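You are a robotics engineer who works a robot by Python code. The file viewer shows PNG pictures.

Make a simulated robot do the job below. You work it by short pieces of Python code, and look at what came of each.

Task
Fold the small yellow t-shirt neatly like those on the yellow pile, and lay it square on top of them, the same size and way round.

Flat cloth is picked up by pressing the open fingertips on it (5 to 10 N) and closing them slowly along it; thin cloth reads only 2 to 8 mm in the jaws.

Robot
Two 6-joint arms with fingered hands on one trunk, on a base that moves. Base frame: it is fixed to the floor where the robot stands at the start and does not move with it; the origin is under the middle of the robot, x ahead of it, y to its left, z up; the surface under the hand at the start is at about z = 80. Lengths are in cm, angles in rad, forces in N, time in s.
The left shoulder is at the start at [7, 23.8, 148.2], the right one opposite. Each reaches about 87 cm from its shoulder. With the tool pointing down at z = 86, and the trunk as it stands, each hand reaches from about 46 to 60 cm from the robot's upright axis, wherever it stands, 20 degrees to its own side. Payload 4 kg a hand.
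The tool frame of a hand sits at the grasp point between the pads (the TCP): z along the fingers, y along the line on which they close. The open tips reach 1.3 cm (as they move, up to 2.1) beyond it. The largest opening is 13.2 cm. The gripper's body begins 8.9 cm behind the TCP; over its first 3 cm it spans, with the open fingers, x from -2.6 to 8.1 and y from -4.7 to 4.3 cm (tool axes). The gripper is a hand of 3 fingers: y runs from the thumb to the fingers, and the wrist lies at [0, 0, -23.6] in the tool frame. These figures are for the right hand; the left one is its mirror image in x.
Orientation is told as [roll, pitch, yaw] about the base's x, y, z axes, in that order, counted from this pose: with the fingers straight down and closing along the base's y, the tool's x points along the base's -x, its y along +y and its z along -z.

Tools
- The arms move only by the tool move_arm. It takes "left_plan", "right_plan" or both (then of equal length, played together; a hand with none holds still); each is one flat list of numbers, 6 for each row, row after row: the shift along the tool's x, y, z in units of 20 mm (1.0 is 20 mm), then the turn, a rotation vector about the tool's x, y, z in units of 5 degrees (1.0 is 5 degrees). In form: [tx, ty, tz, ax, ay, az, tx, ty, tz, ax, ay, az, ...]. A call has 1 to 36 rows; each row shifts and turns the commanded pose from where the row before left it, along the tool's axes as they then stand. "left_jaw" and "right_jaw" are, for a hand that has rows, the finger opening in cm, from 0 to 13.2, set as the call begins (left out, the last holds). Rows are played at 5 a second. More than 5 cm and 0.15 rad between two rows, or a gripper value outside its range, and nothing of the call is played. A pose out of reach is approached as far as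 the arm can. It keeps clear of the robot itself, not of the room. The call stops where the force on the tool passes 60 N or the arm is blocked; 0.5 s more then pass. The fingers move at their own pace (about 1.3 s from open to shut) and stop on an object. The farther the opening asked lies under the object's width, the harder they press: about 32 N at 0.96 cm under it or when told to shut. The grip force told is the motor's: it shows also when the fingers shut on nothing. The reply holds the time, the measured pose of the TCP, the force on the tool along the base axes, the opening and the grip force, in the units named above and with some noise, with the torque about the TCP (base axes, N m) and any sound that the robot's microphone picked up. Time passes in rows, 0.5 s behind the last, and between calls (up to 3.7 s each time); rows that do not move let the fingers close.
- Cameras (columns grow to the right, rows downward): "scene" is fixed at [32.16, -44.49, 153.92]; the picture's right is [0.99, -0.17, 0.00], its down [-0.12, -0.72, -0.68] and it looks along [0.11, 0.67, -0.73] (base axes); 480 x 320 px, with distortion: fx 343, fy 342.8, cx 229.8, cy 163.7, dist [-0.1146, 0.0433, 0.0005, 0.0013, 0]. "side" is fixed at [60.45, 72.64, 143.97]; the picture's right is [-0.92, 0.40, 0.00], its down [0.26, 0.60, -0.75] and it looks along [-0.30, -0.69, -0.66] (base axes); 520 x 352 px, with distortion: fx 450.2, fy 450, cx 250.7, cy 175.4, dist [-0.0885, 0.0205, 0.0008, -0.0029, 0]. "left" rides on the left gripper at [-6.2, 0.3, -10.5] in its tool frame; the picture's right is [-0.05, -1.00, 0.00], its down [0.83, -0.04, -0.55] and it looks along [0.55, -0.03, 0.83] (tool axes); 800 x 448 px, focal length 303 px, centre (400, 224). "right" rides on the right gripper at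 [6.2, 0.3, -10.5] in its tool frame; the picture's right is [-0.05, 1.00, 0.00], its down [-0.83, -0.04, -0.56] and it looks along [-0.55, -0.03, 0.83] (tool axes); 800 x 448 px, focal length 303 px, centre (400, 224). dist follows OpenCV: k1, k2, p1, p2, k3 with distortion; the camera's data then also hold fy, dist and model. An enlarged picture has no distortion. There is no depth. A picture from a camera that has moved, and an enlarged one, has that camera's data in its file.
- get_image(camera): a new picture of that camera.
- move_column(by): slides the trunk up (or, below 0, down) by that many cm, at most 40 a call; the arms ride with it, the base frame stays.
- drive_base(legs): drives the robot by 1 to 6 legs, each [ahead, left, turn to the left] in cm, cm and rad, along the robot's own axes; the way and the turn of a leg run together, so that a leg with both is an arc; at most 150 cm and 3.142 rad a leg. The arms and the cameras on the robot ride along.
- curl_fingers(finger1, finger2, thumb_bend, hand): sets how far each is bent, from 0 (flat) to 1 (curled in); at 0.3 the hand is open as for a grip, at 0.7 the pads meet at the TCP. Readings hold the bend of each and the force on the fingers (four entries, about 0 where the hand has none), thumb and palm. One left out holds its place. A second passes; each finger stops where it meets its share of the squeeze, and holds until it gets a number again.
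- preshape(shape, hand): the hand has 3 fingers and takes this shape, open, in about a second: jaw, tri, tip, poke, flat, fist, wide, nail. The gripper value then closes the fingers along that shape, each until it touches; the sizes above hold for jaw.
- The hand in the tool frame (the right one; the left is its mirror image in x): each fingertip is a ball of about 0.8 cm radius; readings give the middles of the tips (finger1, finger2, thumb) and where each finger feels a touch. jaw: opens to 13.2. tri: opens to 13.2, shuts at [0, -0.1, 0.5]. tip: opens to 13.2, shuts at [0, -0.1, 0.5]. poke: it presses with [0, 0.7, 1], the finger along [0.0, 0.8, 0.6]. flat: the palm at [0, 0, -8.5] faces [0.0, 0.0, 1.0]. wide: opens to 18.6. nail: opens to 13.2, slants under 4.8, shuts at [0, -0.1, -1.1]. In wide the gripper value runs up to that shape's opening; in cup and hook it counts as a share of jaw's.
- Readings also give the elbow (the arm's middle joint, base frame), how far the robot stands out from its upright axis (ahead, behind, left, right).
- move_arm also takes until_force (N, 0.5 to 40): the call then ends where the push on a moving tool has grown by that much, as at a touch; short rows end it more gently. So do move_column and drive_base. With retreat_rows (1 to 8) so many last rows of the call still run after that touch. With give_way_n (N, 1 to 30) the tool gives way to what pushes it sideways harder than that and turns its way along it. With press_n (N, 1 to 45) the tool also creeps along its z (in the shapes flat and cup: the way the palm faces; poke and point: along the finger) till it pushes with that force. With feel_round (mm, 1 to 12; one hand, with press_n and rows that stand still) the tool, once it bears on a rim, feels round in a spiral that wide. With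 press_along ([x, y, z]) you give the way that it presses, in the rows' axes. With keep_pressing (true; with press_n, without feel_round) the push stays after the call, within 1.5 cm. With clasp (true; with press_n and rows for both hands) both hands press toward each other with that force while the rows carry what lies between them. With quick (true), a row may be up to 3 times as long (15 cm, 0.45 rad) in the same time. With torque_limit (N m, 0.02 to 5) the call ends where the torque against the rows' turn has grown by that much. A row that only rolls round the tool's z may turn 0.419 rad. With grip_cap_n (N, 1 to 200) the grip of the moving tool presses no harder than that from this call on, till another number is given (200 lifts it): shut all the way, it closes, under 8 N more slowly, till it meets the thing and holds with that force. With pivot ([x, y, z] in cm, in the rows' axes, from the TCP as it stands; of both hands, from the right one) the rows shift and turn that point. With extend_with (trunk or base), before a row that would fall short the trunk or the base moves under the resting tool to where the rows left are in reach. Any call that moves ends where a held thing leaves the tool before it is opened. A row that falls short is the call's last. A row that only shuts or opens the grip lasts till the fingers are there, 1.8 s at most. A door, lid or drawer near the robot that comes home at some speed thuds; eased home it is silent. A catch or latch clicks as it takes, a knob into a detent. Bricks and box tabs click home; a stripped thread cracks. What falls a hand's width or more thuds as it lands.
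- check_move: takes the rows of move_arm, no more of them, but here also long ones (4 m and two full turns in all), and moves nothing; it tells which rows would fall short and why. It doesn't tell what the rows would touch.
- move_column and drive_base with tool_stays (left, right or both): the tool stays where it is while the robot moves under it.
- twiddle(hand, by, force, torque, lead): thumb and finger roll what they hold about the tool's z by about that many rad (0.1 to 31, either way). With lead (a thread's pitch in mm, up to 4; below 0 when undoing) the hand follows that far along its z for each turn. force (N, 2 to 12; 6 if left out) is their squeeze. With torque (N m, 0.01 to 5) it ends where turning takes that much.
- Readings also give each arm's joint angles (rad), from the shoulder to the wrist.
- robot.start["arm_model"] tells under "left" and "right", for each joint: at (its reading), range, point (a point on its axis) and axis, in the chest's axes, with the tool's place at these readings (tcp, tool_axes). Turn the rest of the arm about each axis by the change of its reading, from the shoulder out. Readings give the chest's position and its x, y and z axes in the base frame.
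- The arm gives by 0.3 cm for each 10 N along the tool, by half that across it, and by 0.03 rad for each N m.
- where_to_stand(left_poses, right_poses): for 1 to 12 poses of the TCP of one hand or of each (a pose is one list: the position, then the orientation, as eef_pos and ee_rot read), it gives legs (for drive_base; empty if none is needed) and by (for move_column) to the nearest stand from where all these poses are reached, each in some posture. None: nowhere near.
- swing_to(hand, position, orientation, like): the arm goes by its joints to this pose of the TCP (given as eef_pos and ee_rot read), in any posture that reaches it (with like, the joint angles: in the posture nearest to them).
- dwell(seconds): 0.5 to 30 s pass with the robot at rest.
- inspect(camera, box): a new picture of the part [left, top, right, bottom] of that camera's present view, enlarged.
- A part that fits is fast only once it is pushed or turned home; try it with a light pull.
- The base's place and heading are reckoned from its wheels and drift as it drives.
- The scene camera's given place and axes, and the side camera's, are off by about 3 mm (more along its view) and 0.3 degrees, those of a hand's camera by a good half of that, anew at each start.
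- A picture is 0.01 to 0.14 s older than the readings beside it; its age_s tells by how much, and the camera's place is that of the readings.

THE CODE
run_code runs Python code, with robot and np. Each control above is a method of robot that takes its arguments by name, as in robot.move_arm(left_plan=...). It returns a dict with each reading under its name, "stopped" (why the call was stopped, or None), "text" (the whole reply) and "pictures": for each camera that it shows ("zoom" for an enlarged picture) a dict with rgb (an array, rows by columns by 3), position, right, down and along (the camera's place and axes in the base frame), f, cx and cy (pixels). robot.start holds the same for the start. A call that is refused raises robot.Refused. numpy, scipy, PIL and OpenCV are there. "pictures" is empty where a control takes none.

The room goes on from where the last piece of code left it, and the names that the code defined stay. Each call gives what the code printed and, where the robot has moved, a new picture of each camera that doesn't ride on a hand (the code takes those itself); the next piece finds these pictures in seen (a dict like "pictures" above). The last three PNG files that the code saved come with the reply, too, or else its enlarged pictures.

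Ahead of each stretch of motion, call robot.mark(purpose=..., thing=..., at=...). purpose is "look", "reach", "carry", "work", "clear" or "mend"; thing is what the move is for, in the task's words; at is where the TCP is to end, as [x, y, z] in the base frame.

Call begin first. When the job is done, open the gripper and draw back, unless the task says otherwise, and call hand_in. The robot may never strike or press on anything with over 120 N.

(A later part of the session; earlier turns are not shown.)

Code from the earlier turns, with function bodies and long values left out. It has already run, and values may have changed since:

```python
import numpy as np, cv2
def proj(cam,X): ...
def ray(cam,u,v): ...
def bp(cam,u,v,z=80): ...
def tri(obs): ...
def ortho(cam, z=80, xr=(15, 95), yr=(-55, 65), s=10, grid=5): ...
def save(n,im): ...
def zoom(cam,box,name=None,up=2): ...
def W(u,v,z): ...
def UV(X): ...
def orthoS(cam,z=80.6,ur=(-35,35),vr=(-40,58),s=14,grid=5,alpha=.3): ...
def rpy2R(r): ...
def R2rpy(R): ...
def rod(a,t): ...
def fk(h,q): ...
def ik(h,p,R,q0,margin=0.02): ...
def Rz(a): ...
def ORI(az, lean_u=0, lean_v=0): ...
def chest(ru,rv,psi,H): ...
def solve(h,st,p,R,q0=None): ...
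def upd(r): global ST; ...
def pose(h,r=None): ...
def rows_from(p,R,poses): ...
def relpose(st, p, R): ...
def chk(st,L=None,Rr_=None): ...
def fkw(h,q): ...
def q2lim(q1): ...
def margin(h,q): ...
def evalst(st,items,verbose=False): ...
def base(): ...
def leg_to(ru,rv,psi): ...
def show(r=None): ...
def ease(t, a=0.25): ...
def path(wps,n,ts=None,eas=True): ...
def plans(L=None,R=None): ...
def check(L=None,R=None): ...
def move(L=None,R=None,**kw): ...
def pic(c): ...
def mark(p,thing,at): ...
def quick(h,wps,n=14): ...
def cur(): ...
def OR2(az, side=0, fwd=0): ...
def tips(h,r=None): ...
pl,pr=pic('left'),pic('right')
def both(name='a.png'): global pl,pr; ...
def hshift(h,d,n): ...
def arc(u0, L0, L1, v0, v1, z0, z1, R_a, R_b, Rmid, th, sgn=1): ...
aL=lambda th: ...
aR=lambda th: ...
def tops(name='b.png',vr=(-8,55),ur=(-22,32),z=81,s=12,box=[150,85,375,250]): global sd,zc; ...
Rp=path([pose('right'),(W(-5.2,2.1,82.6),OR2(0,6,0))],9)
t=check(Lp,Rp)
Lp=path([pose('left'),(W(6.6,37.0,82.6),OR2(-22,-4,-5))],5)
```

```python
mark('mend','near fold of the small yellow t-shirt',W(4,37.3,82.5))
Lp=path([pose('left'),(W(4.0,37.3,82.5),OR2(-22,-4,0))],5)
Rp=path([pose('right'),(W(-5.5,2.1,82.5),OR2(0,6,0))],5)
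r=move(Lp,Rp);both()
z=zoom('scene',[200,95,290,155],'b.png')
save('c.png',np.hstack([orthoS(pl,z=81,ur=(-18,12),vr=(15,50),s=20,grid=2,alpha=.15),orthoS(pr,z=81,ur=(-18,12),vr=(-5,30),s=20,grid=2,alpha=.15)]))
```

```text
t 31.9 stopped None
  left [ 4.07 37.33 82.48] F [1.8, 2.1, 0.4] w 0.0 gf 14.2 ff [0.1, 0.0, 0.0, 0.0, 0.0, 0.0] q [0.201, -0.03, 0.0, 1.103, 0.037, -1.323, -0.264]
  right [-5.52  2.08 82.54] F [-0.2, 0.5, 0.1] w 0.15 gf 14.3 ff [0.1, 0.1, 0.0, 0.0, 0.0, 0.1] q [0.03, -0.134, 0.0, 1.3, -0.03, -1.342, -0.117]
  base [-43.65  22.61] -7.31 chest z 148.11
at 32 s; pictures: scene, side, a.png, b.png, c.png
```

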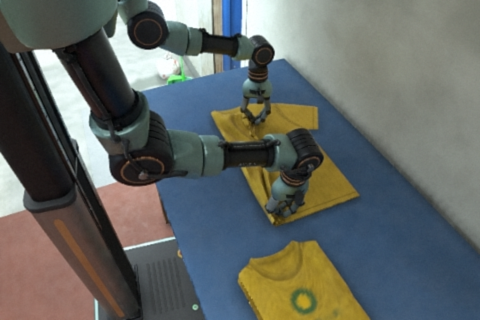

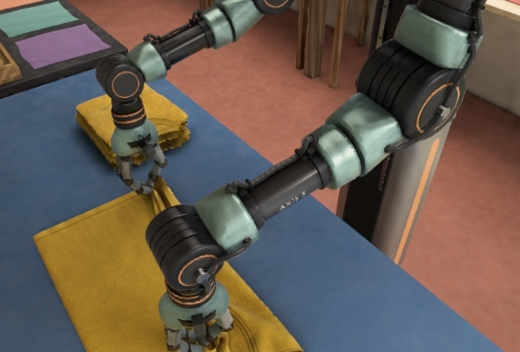

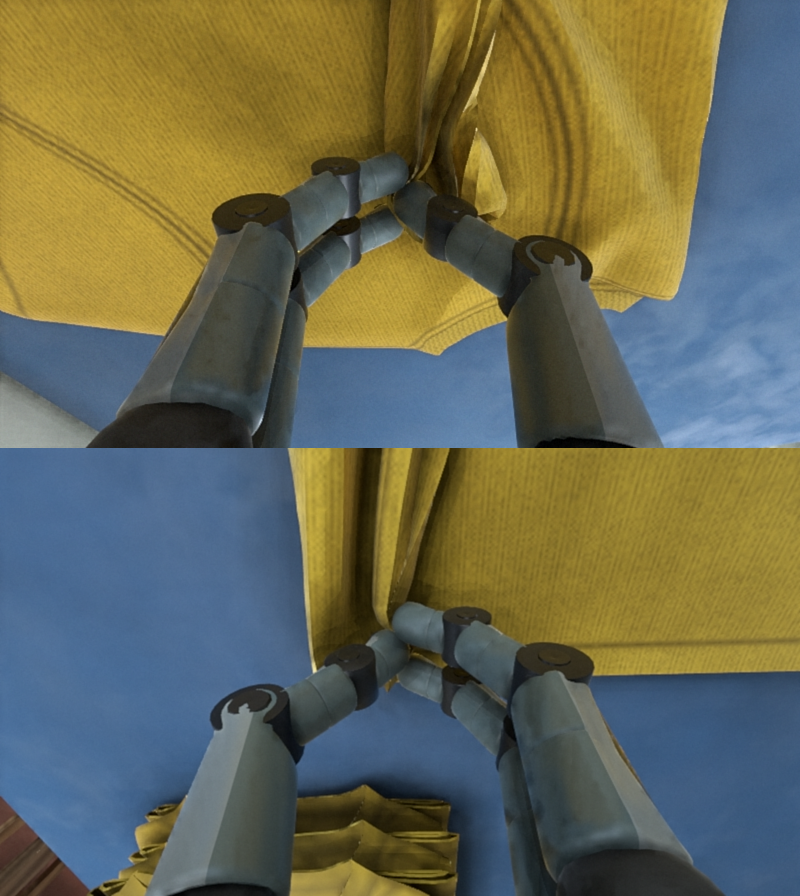

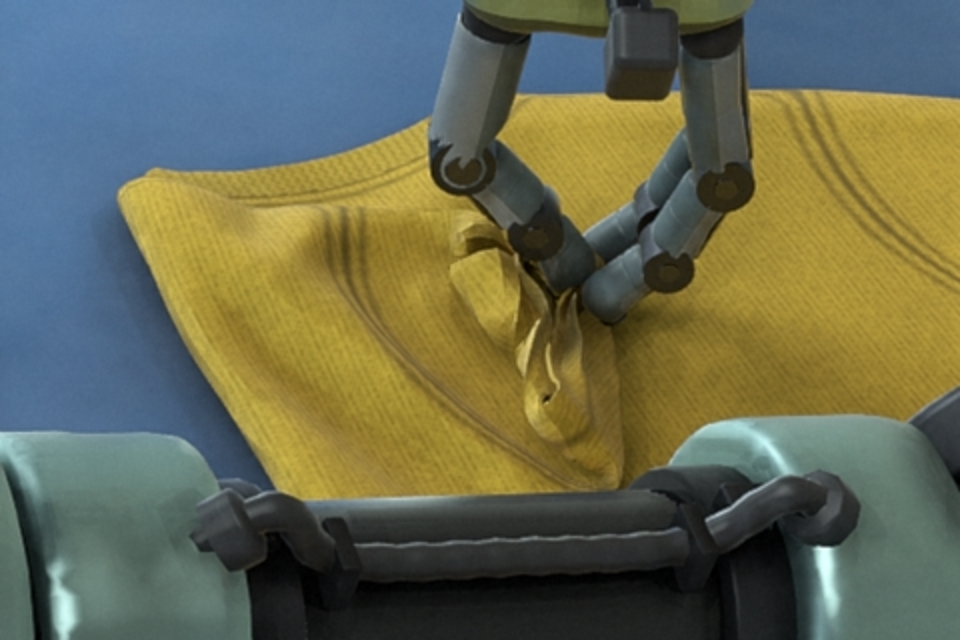

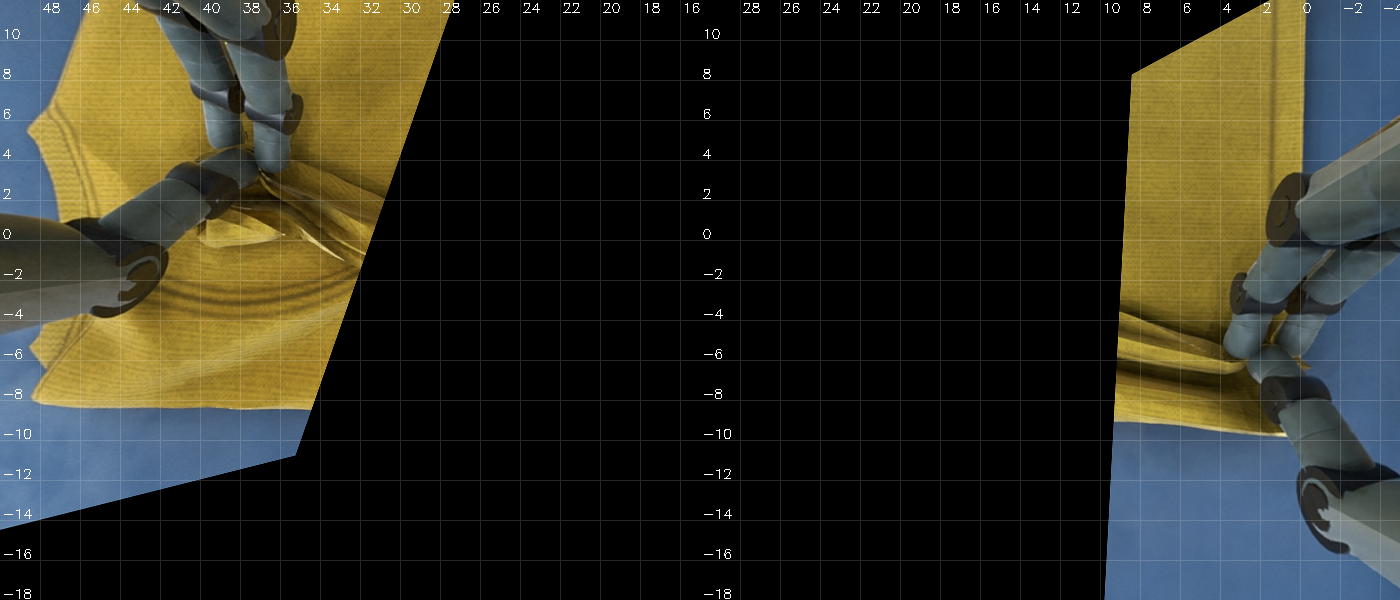

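```python
Lp=path([pose('left'),(W(-4,37.4,88.3),OR2(-15,-12,-5)),(W(-11.3,37.5,93.3),OR2(-10,-14,-5))],10)
Rp=path([pose('right'),(W(-8.3,2.1,84.6),OR2(0,10,-5))],10)
L2=path([Lp[-1],(W(-7,37.4,91.2),OR2(-12,-14,-5)),(W(-2.6,37.3,87.3),OR2(-16,-11,-7)),(W(0.8,37.3,84.3),OR2(-20,-8,-10)),(W(4.1,37.2,82.8),OR2(-25,-5,-10))],14)
R2=path([Rp[-1],(W(-6.8,2.1,83.5),OR2(0,9,-5)),(W(-5.4,2.1,82.6),OR2(0,6,-5))],14)
t=check(Lp+L2,Rp+R2)
if 'short' not in t:
    mark('mend','near fold of the small yellow t-shirt',L2[-1][0])
    r=move(Lp+L2,Rp+R2);both()
    z=zoom('scene',[200,95,290,155],'b.png')
    save('c.png',np.hstack([orthoS(pl,z=81,ur=(-18,12),vr=(15,50),s=20,grid=2,alpha=.15),orthoS(pr,z=81,ur=(-18,12),vr=(-5,30),s=20,grid=2,alpha=.15)]))
```

```text
left_plan 24 max step 2.39 0.051
right_plan 24 max step 0.44 0.014
every row is in reach
t 37.3 stopped None
  left [ 4.09 37.16 82.71] F [1.4, 1.8, 0.0] w 0.0 gf 14.7 ff [0.0, 0.0, 0.0, 0.0, 0.0, 0.0] q [0.375, -0.045, 0.0, 0.853, -0.007, -1.422, -0.274]
  right [-5.34  2.12 82.65] F [-0.4, 0.1, 0.0] w 0.15 gf 14.4 ff [0.0, 0.1, 0.0, 0.0, 0.1, 0.0] q [0.098, -0.136, 0.0, 1.222, -0.042, -1.41, -0.093]
  base [-43.65  22.61] -7.31 chest z 148.11
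at 37 s; pictures: scene, side, a.png, b.png, c.png
```

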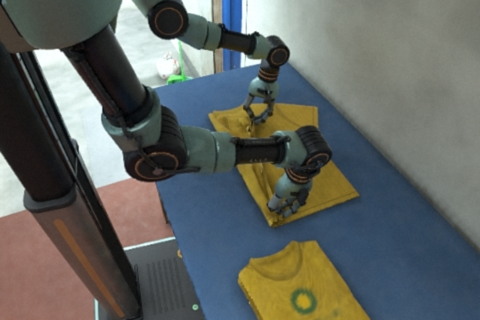

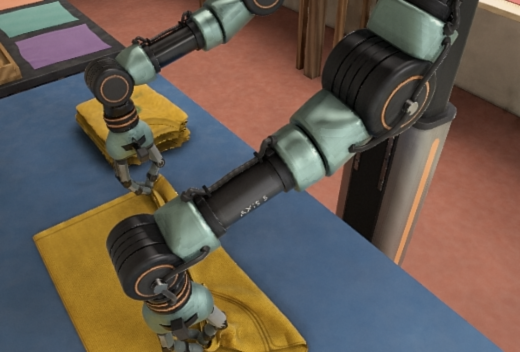

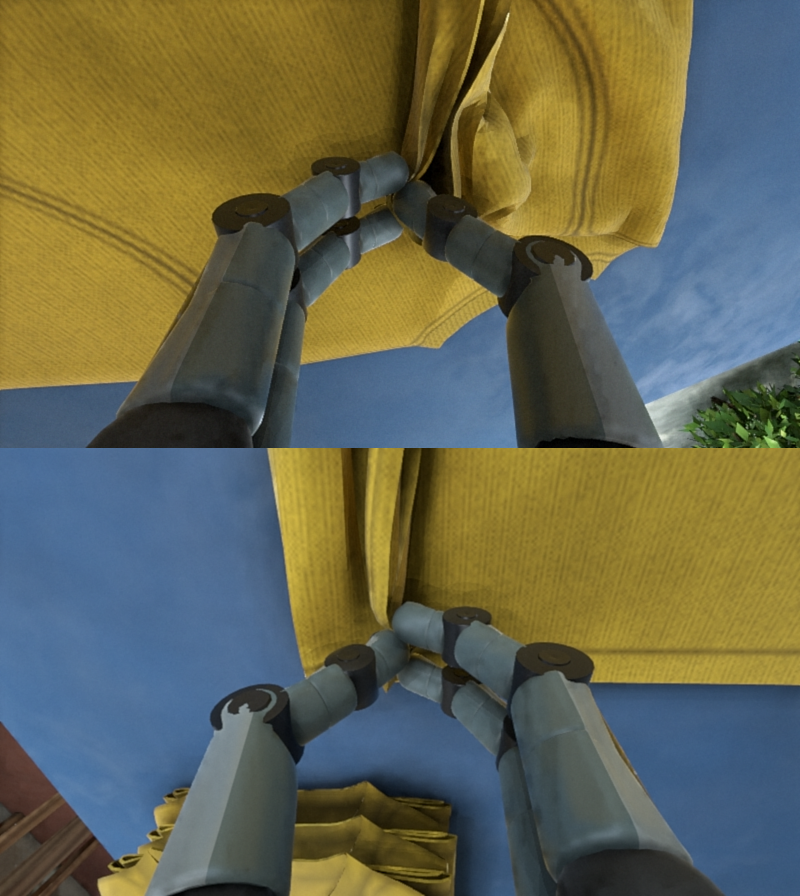

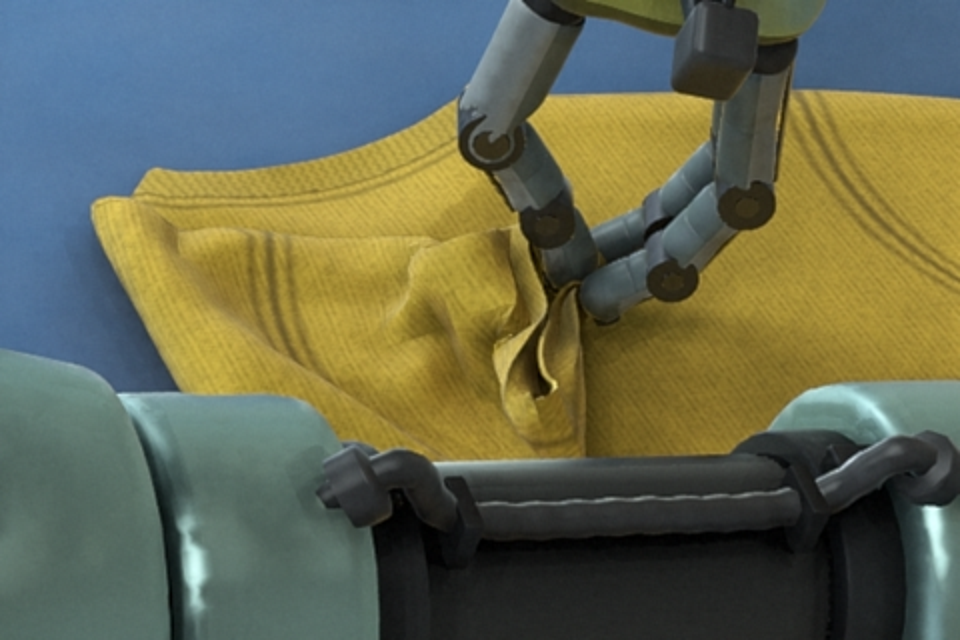

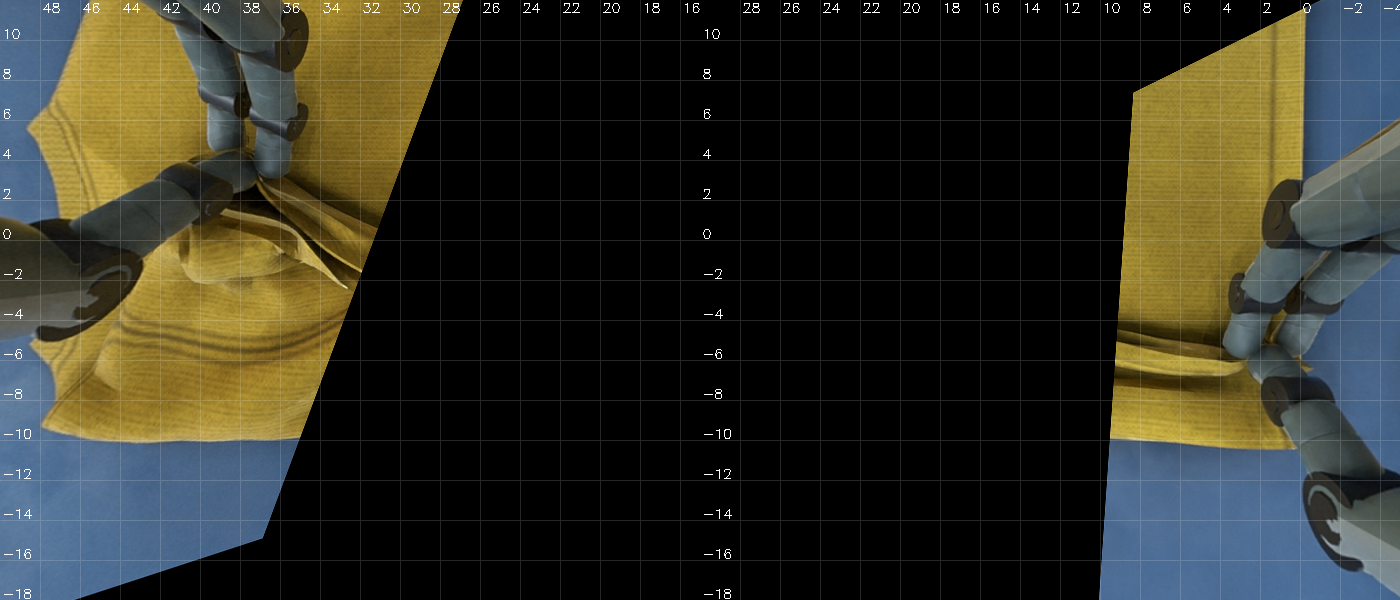

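```python
mark('clear','near side of the small yellow t-shirt',W(6.5,36.2,83))
Lp=path([pose('left'),(W(6.3,36.2,83.0),OR2(-25,-5,3))],4,eas=False)
Rp=path([pose('right'),(W(-3.2,2.1,83.0),OR2(0,6,6))],4,eas=False)
r=move(Lp,Rp,left_jaw=4,right_jaw=4);both()
print(tips('left'),tips('right'))
z=zoom('scene',[200,95,290,155],'b.png')
z=zoom('scene',[225,160,315,235],'c.png')
```

```text
t 38.5 stopped None
  left [ 6.35 36.24 83.03] F [1.7, 2.0, 0.5] w 4.01 gf 0.2 ff [0.0, 0.0, 0.1, 0.1, 0.0, 0.1] q [0.244, -0.028, 0.0, 1.063, 0.077, -1.279, -0.33]
  right [-3.32  2.12 83.  ] F [-0.5, -0.2, -0.1] w 4.05 gf 0.0 ff [0.1, 0.0, 0.0, 0.0, 0.0, 0.0] q [0.023, -0.14, 0.0, 1.319, -0.028, -1.257, -0.126]
  base [-43.65  22.61] -7.31 chest z 148.11
[[ 8.42 33.86 82.89]
 [ 9.31 36.07 82.67]
 [ 3.77 37.4  82.47]] [[-0.57  3.32 82.93]
 [-0.5   0.96 82.68]
 [-6.08  2.19 82.33]]
at 38 s; pictures: scene, side, a.png, b.png, c.png
```

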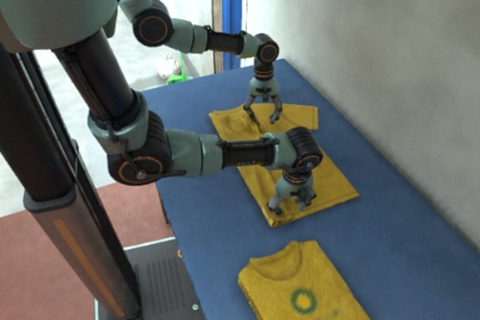

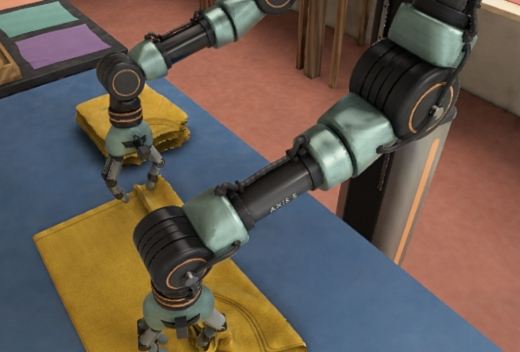

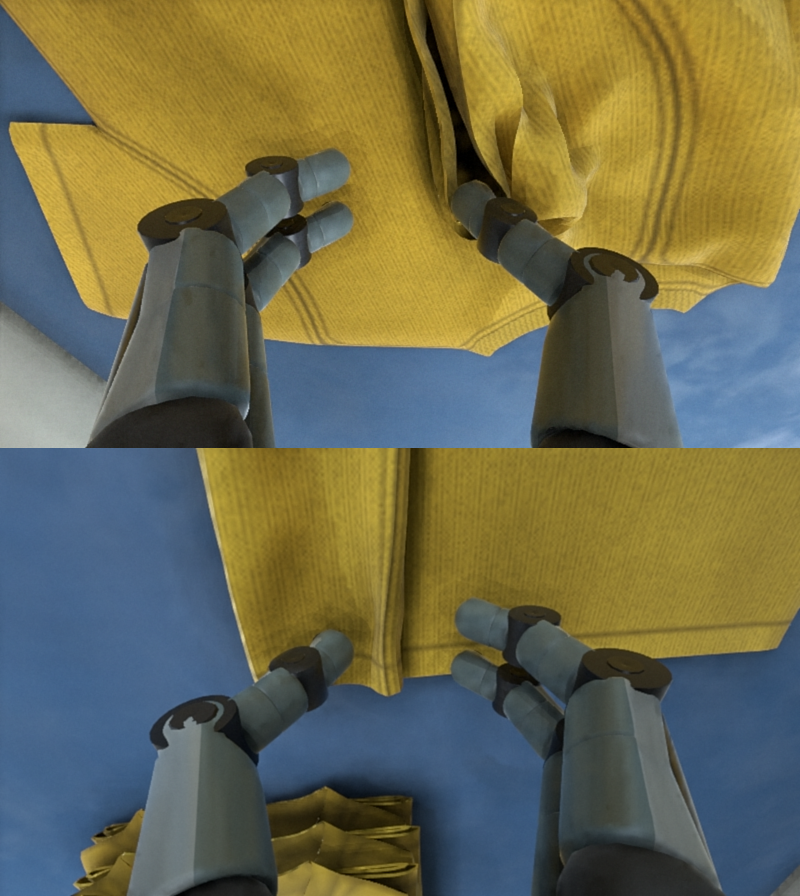

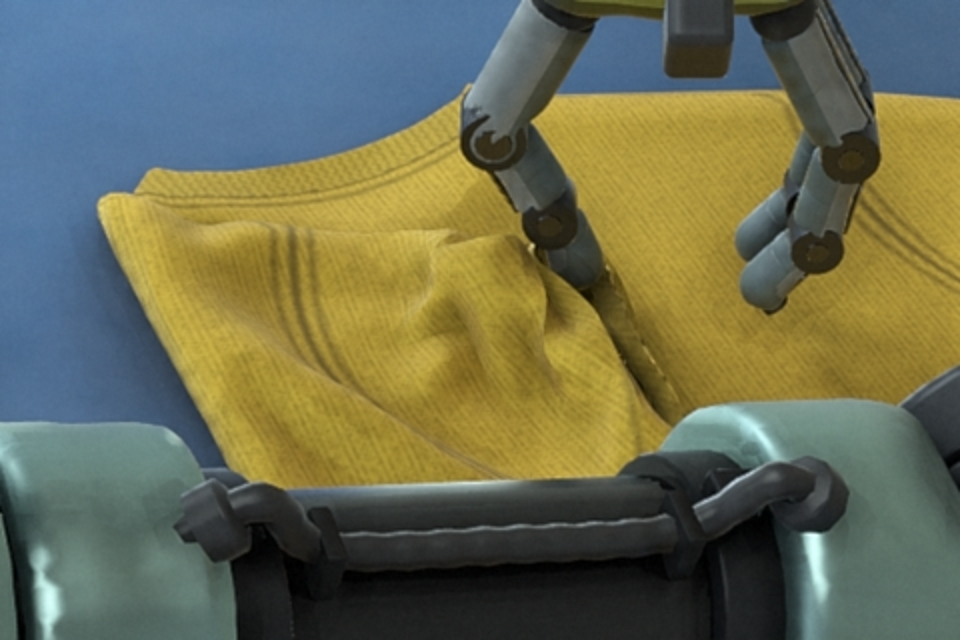

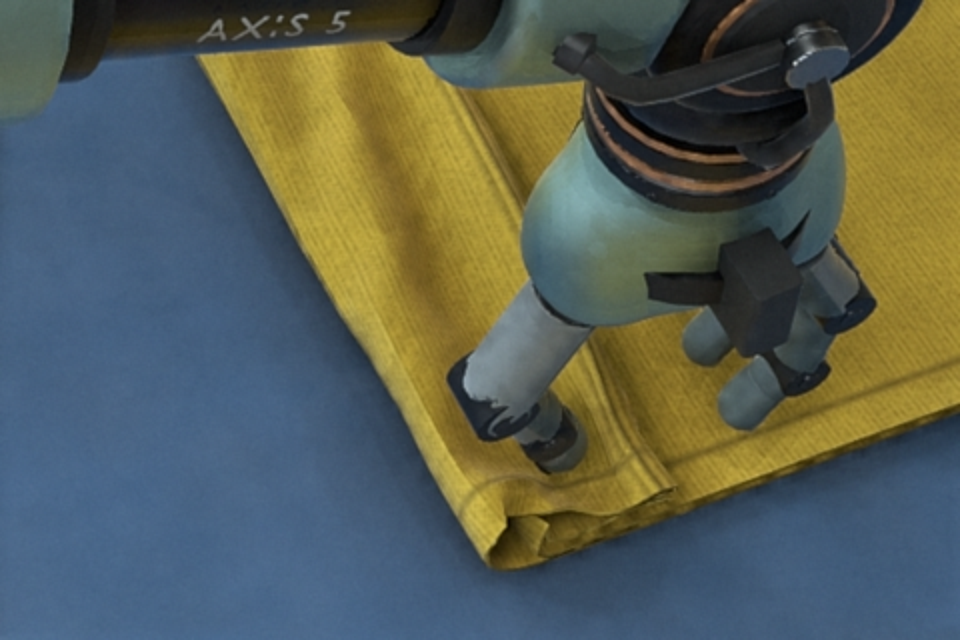

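```python
mark('clear','near side of the small yellow t-shirt',W(14,36,89))
Lp=path([pose('left'),(W(8.6,35.7,83.1),OR2(-25,-5,3)),(W(11,35.5,85),OR2(-25,-5,5)),(W(13,35.5,91),OR2(-28,-6,16))],10,ts=[0,.3,.55,1])
Rp=path([pose('right'),(W(-1.8,2.1,83.0),OR2(0,6,6)),(W(-0.3,2.1,85),OR2(0,7,6)),(W(6,2.1,91),OR2(0,11,12))],10,ts=[0,.3,.55,1])
t=check(Lp,Rp)
if 'short' not in t:
    r=move(Lp,Rp);both()
    tops()
    save('c.png',np.hstack([orthoS(pl,z=81,ur=(-18,32),vr=(15,52),s=18,grid=2,alpha=.15),orthoS(pr,z=81,ur=(-18,32),vr=(-5,32),s=18,grid=2,alpha=.15)]))
```

```text
left_plan 10 max step 1.84 0.057
right_plan 10 max step 2.58 0.036
every row is in reach
t 40.9 stopped None
  left [12.91 35.52 91.06] F [2.1, 2.0, 0.9] w 4.01 gf 0.1 ff [0.1, 0.0, 0.0, 0.0, 0.0, 0.0] q [0.251, 0.021, 0.0, 1.286, 0.223, -1.318, -0.414]
  right [ 6.04  2.1  91.02] F [-0.3, 0.0, -0.3] w 4.07 gf 0.1 ff [0.1, 0.0, 0.1, 0.0, 0.1, 0.0] q [0.199, -0.112, 0.0, 1.347, 0.108, -1.365, -0.148]
  base [-43.65  22.61] -7.31 chest z 148.11
at 41 s; pictures: scene, side, a.png, b.png, c.png
```

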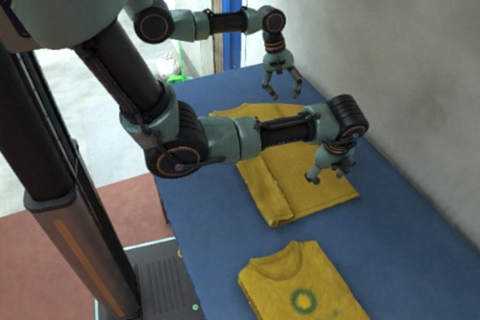

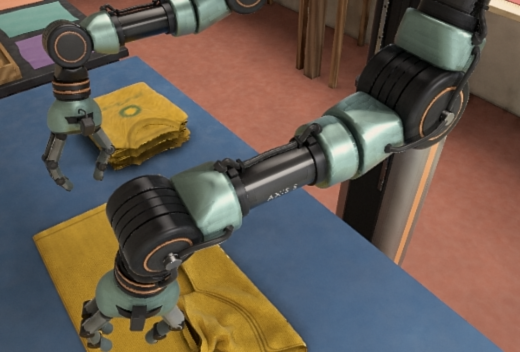

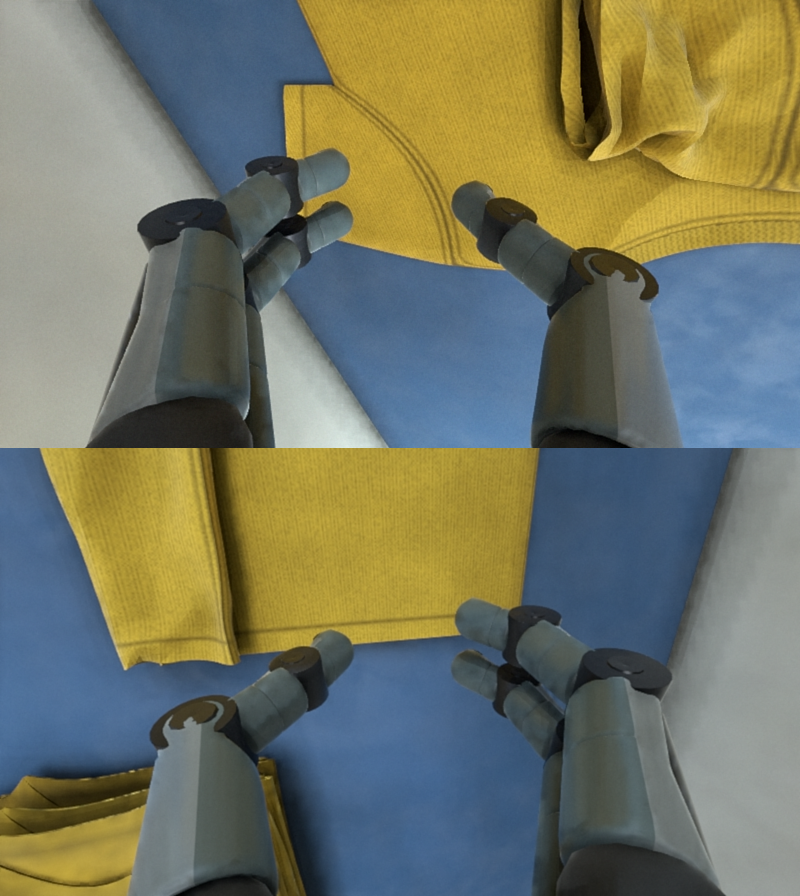

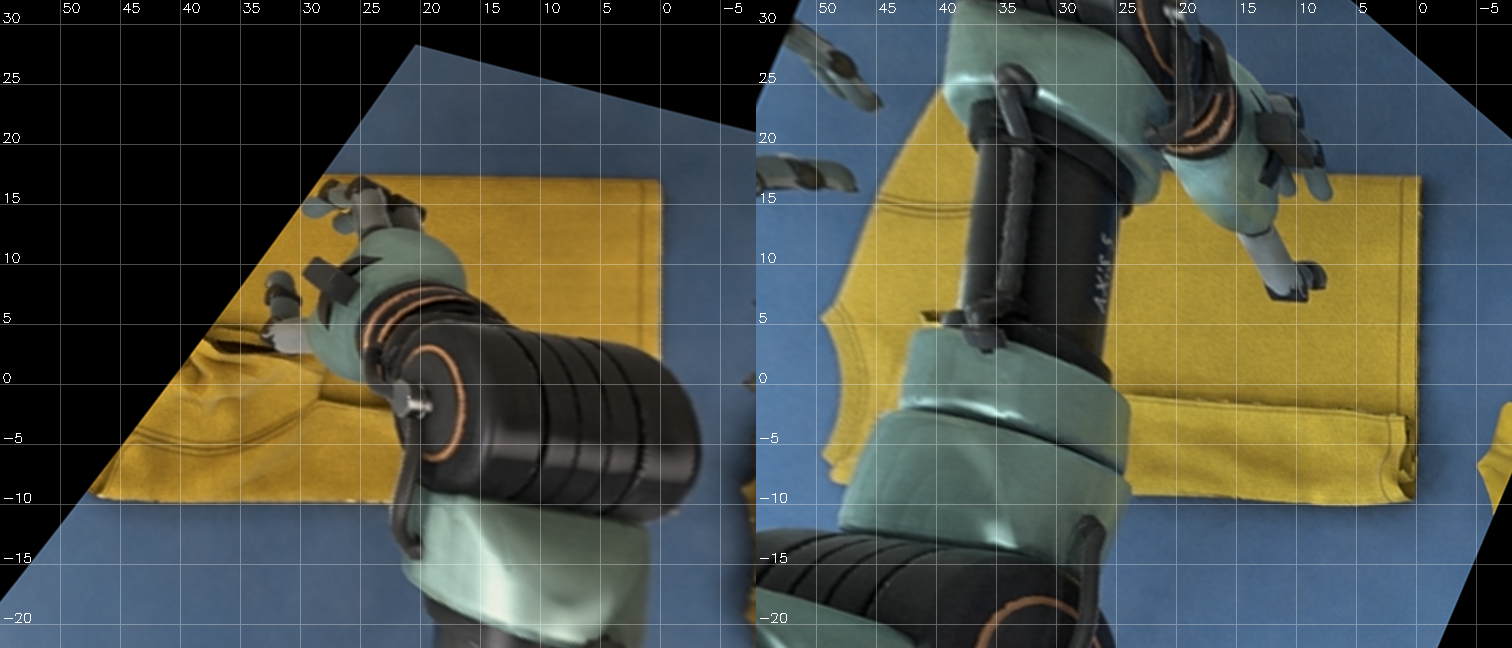

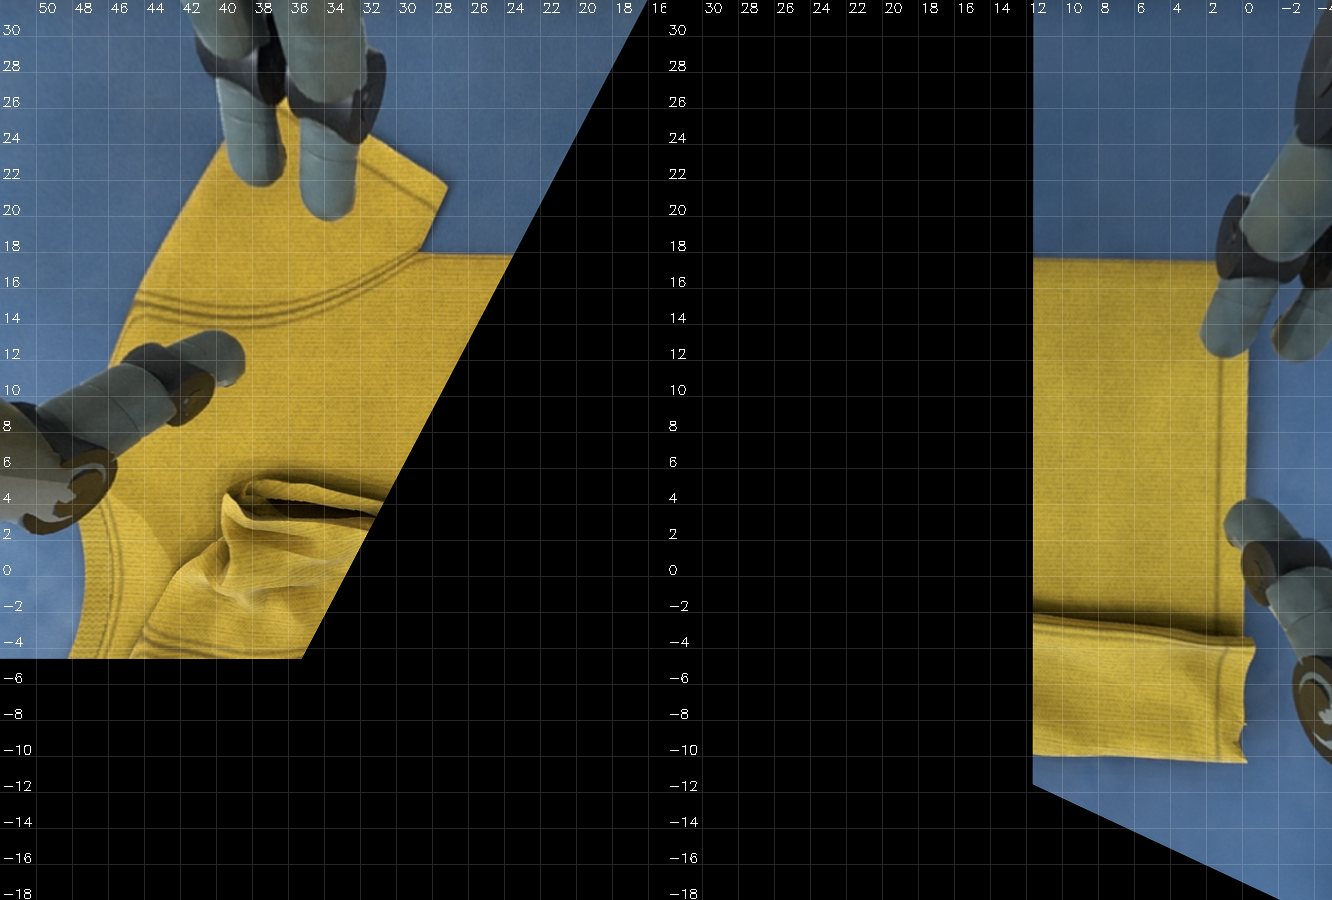

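```python
za=zoom('left',[520,0,800,210],'a.png')
zb=zoom('side',[160,260,320,352],'b.png')
zc2=zoom('scene',[235,170,315,235],'c.png')
```

```text
at 41 s; pictures: a.png, b.png, c.png
```

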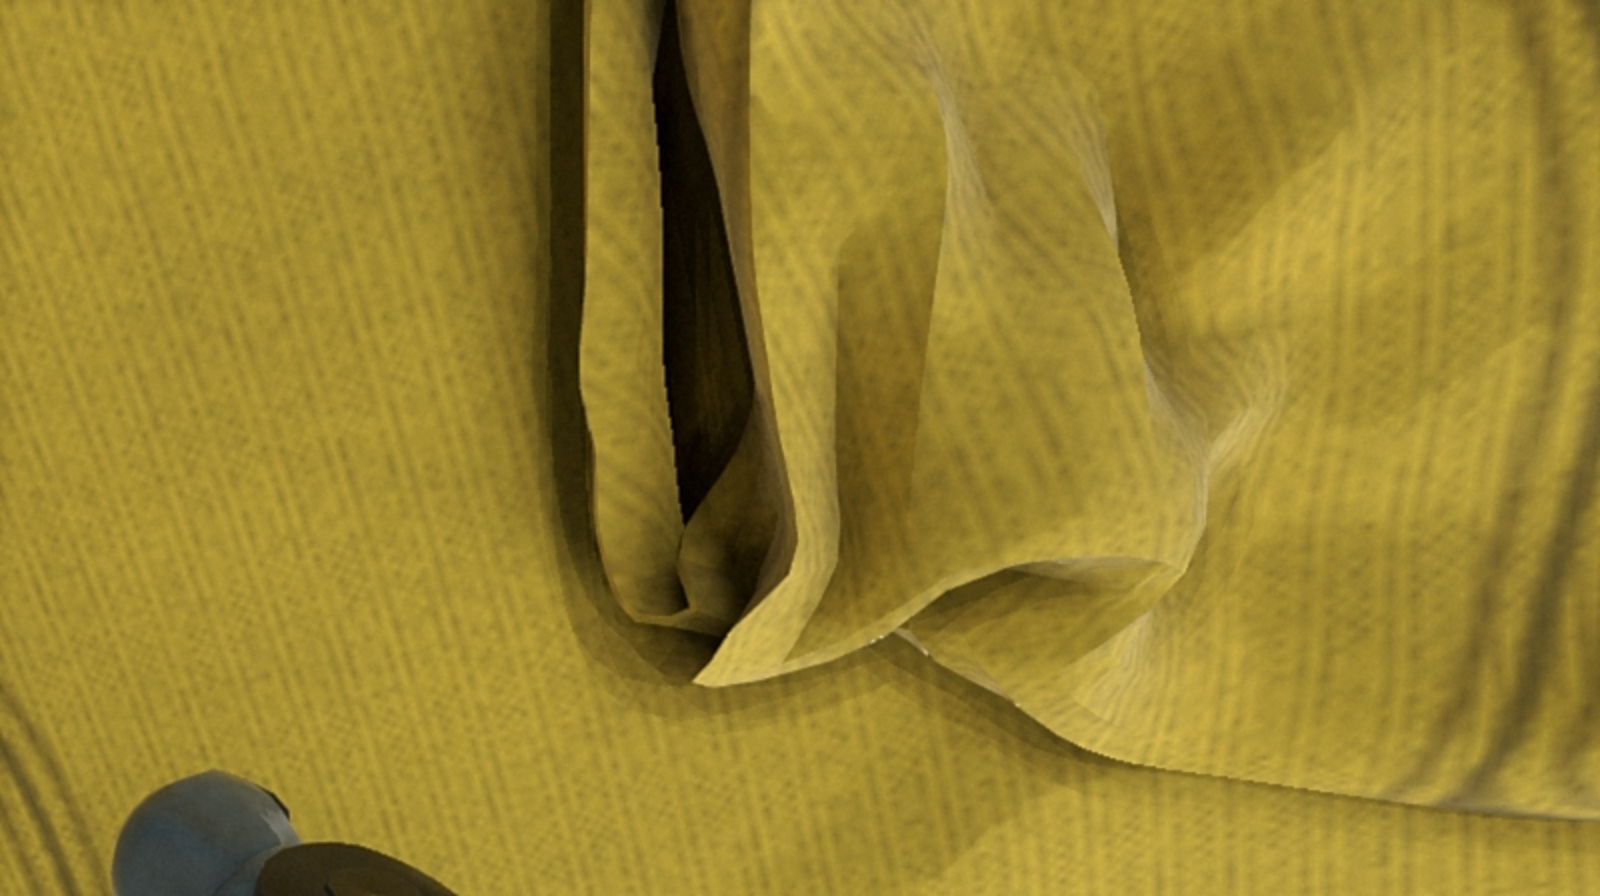

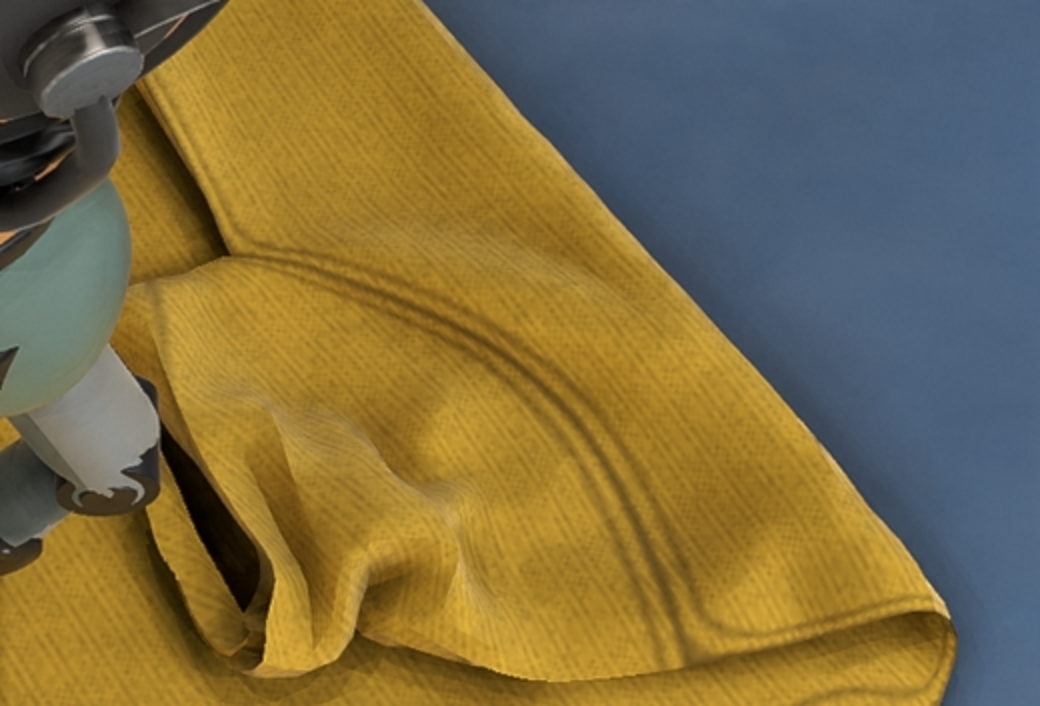

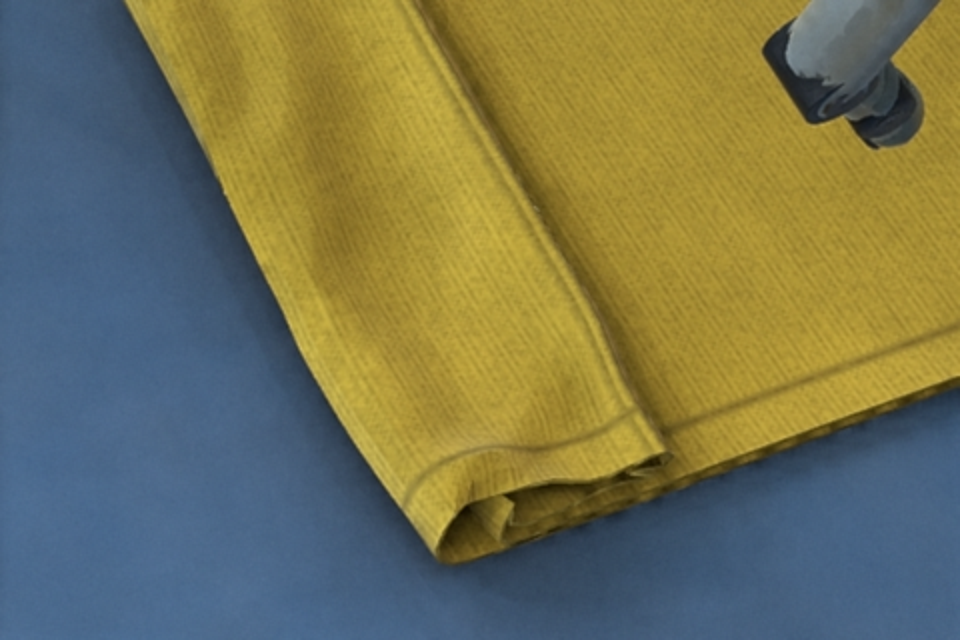

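```python
for nm,a,b in [('tip',(697,683),(250,672)),('cuff bend',(795,545),(272,590)),('arch',(1060,558),(385,540)),('arch back',(1185,570),(455,545)),('low lip',(625,615),(222,652))]:
    X,e=tri([(za,a[0]/2,a[1]/2),(zb,b[0]/2,b[1]/2)]);print(nm,np.round(UV(X),2),np.round(e,2))
```

```text
tip [ 4.66 39.06 82.29] [0.13 0.13]
cuff bend [ 3.25 37.69 82.23] [0.16 0.16]
arch [ 0.83 38.66 83.02] [0.26 0.26]
arch back [-0.53 39.47 82.45] [0.27 0.27]
low lip [ 5.01 38.01 81.75] [0.33 0.33]
at 41 s; pictures: none, as the robot has not moved
```

```python
Rg=OR2(-18,-4,2)
Lp=path([pose('left'),(W(5.5,37.6,86.5),OR2(-20,-5,5)),(W(4.3,38.0,82.35),Rg)],8)
t=check(Lp,None)
if 'short' not in t:
    mark('mend','wrinkle in the near sleeve of the small yellow t-shirt',Lp[-1][0])
    r=move(Lp,None,left_jaw=3.0);print(tips('left'))
    za=zoom('left',[280,60,620,290],'a.png')
    zb=zoom('side',[160,260,320,352],'b.png')
```

```text
left_plan 8 max step 2.27 0.057
every row is in reach
t 43.0 stopped None
  left [ 4.33 37.93 82.31] F [1.6, 2.2, 0.5] w 2.98 gf 0.1 ff [0.0, 0.1, 0.0, 0.0, 0.0, 0.0] q [0.173, -0.01, 0.0, 1.134, 0.073, -1.285, -0.204]
  right [ 6.01  2.07 91.  ] F [-0.1, -0.3, -0.1] w 4.07 gf 0.1 ff [0.0, 0.0, 0.0, 0.0, 0.1, 0.0] q [0.199, -0.112, 0.0, 1.347, 0.108, -1.363, -0.148]
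  base [-43.65  22.61] -7.31 chest z 148.11
[[ 6.19 36.11 82.02]
 [ 6.86 38.31 81.85]
 [ 2.09 38.58 81.86]]
at 43 s; pictures: scene, side, a.png, b.png
```

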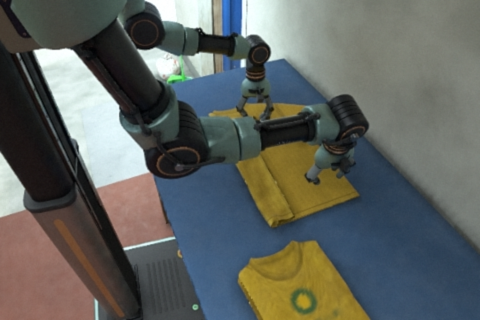

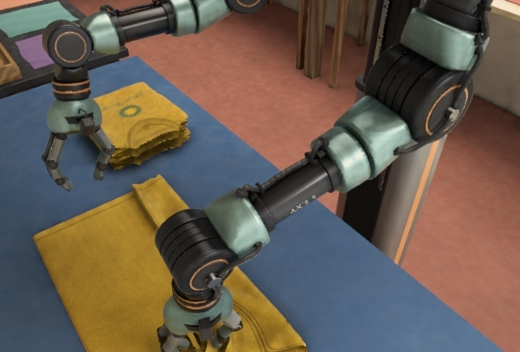

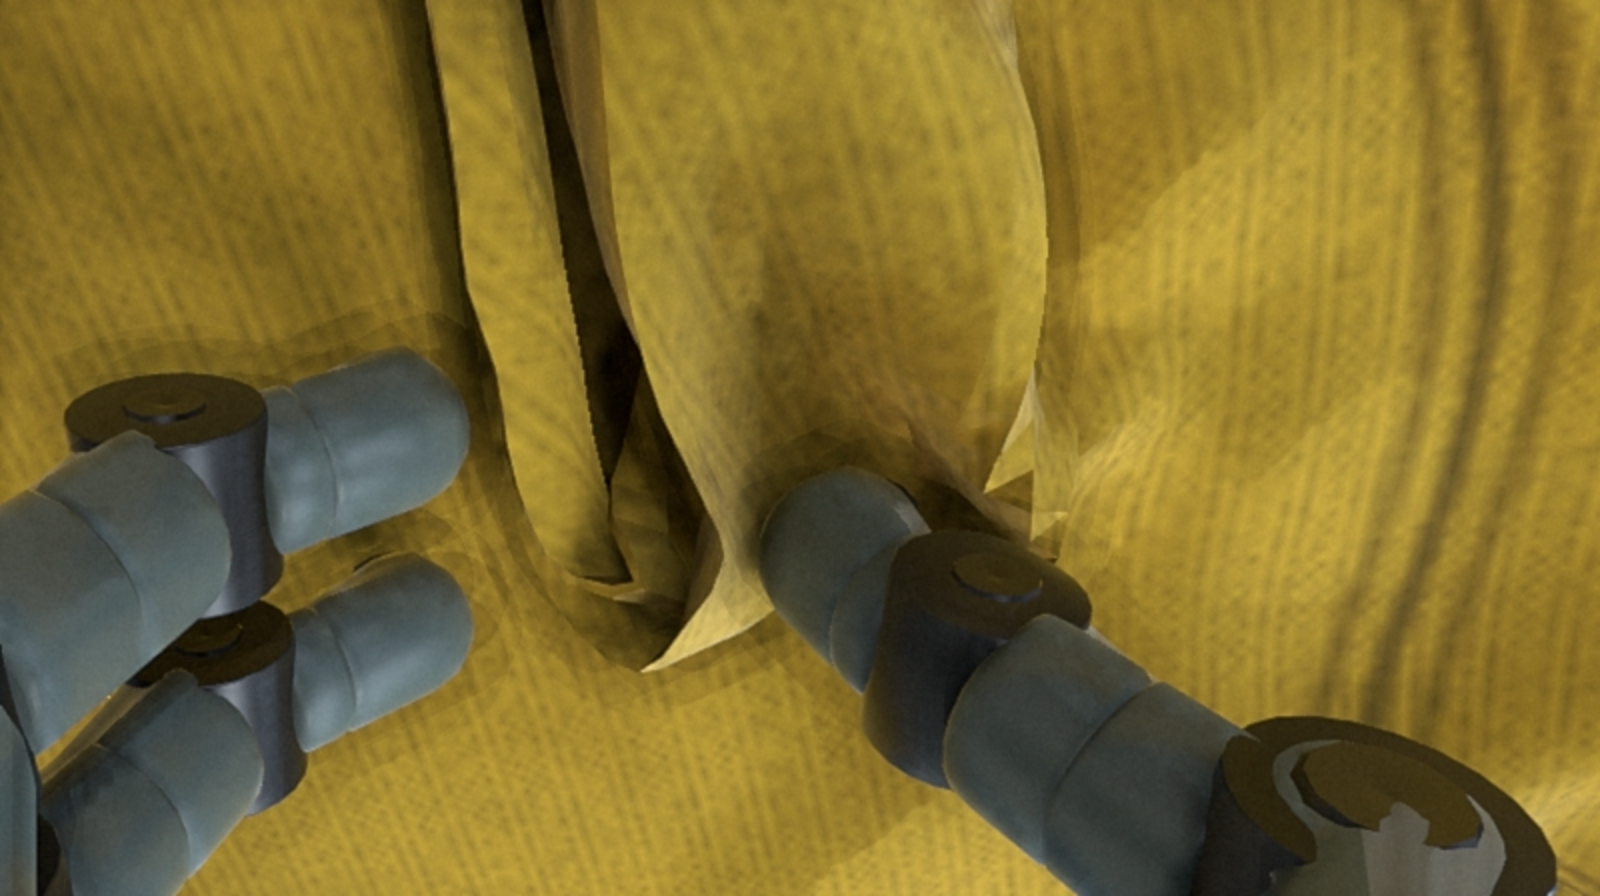

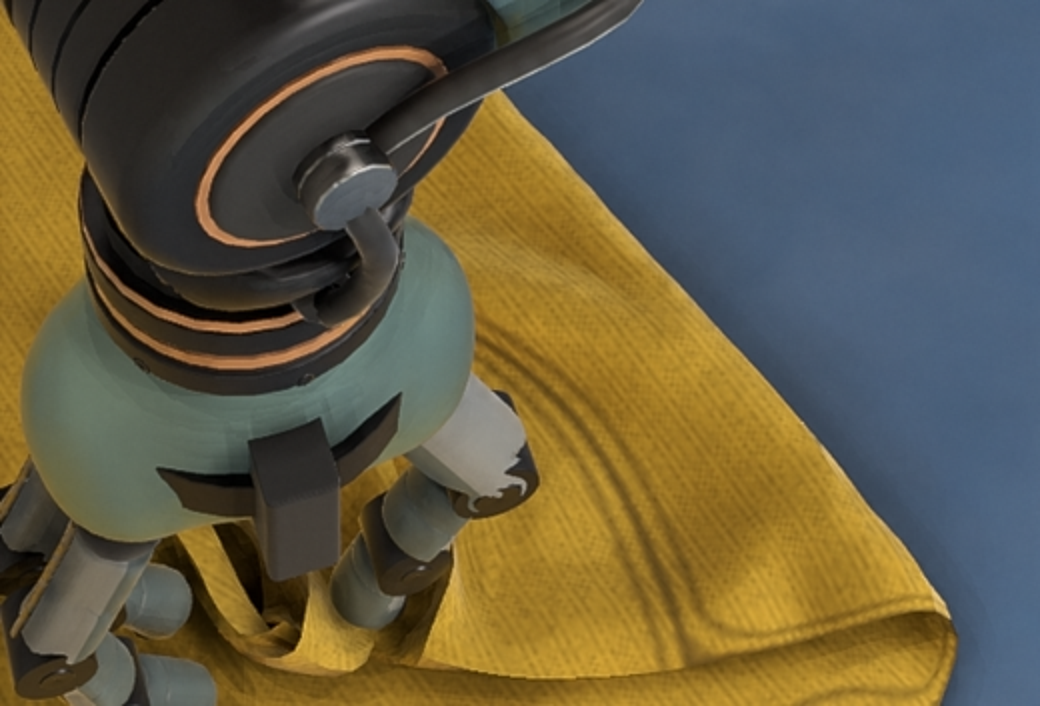

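```python
Lp=path([pose('left'),(W(7.1,36.6,82.3),Rg)],6)
r=move(Lp,None);print(tips('left'))
pl=pic('left');save('a.png',orthoS(pl,z=81.2,ur=(-14,20),vr=(25,52),s=25,grid=2,alpha=.15))
zb=zoom('side',[160,260,320,352],'b.png')
```

```text
t 44.6 stopped None
  left [ 7.22 36.61 82.31] F [1.2, 2.6, 0.5] w 2.98 gf 0.0 ff [0.0, 0.0, 0.0, 0.1, 0.0, 0.1] q [0.286, -0.031, 0.0, 0.983, 0.042, -1.243, -0.192]
  right [ 6.    2.09 91.  ] F [-0.1, 0.0, 0.0] w 4.07 gf 0.1 ff [0.0, 0.0, 0.1, 0.0, 0.0, 0.0] q [0.199, -0.112, 0.0, 1.349, 0.108, -1.363, -0.15]
  base [-43.65  22.61] -7.31 chest z 148.11
[[ 9.07 34.79 82.01]
 [ 9.74 37.   81.86]
 [ 4.97 37.26 81.86]]
at 45 s; pictures: scene, side, a.png, b.png
```

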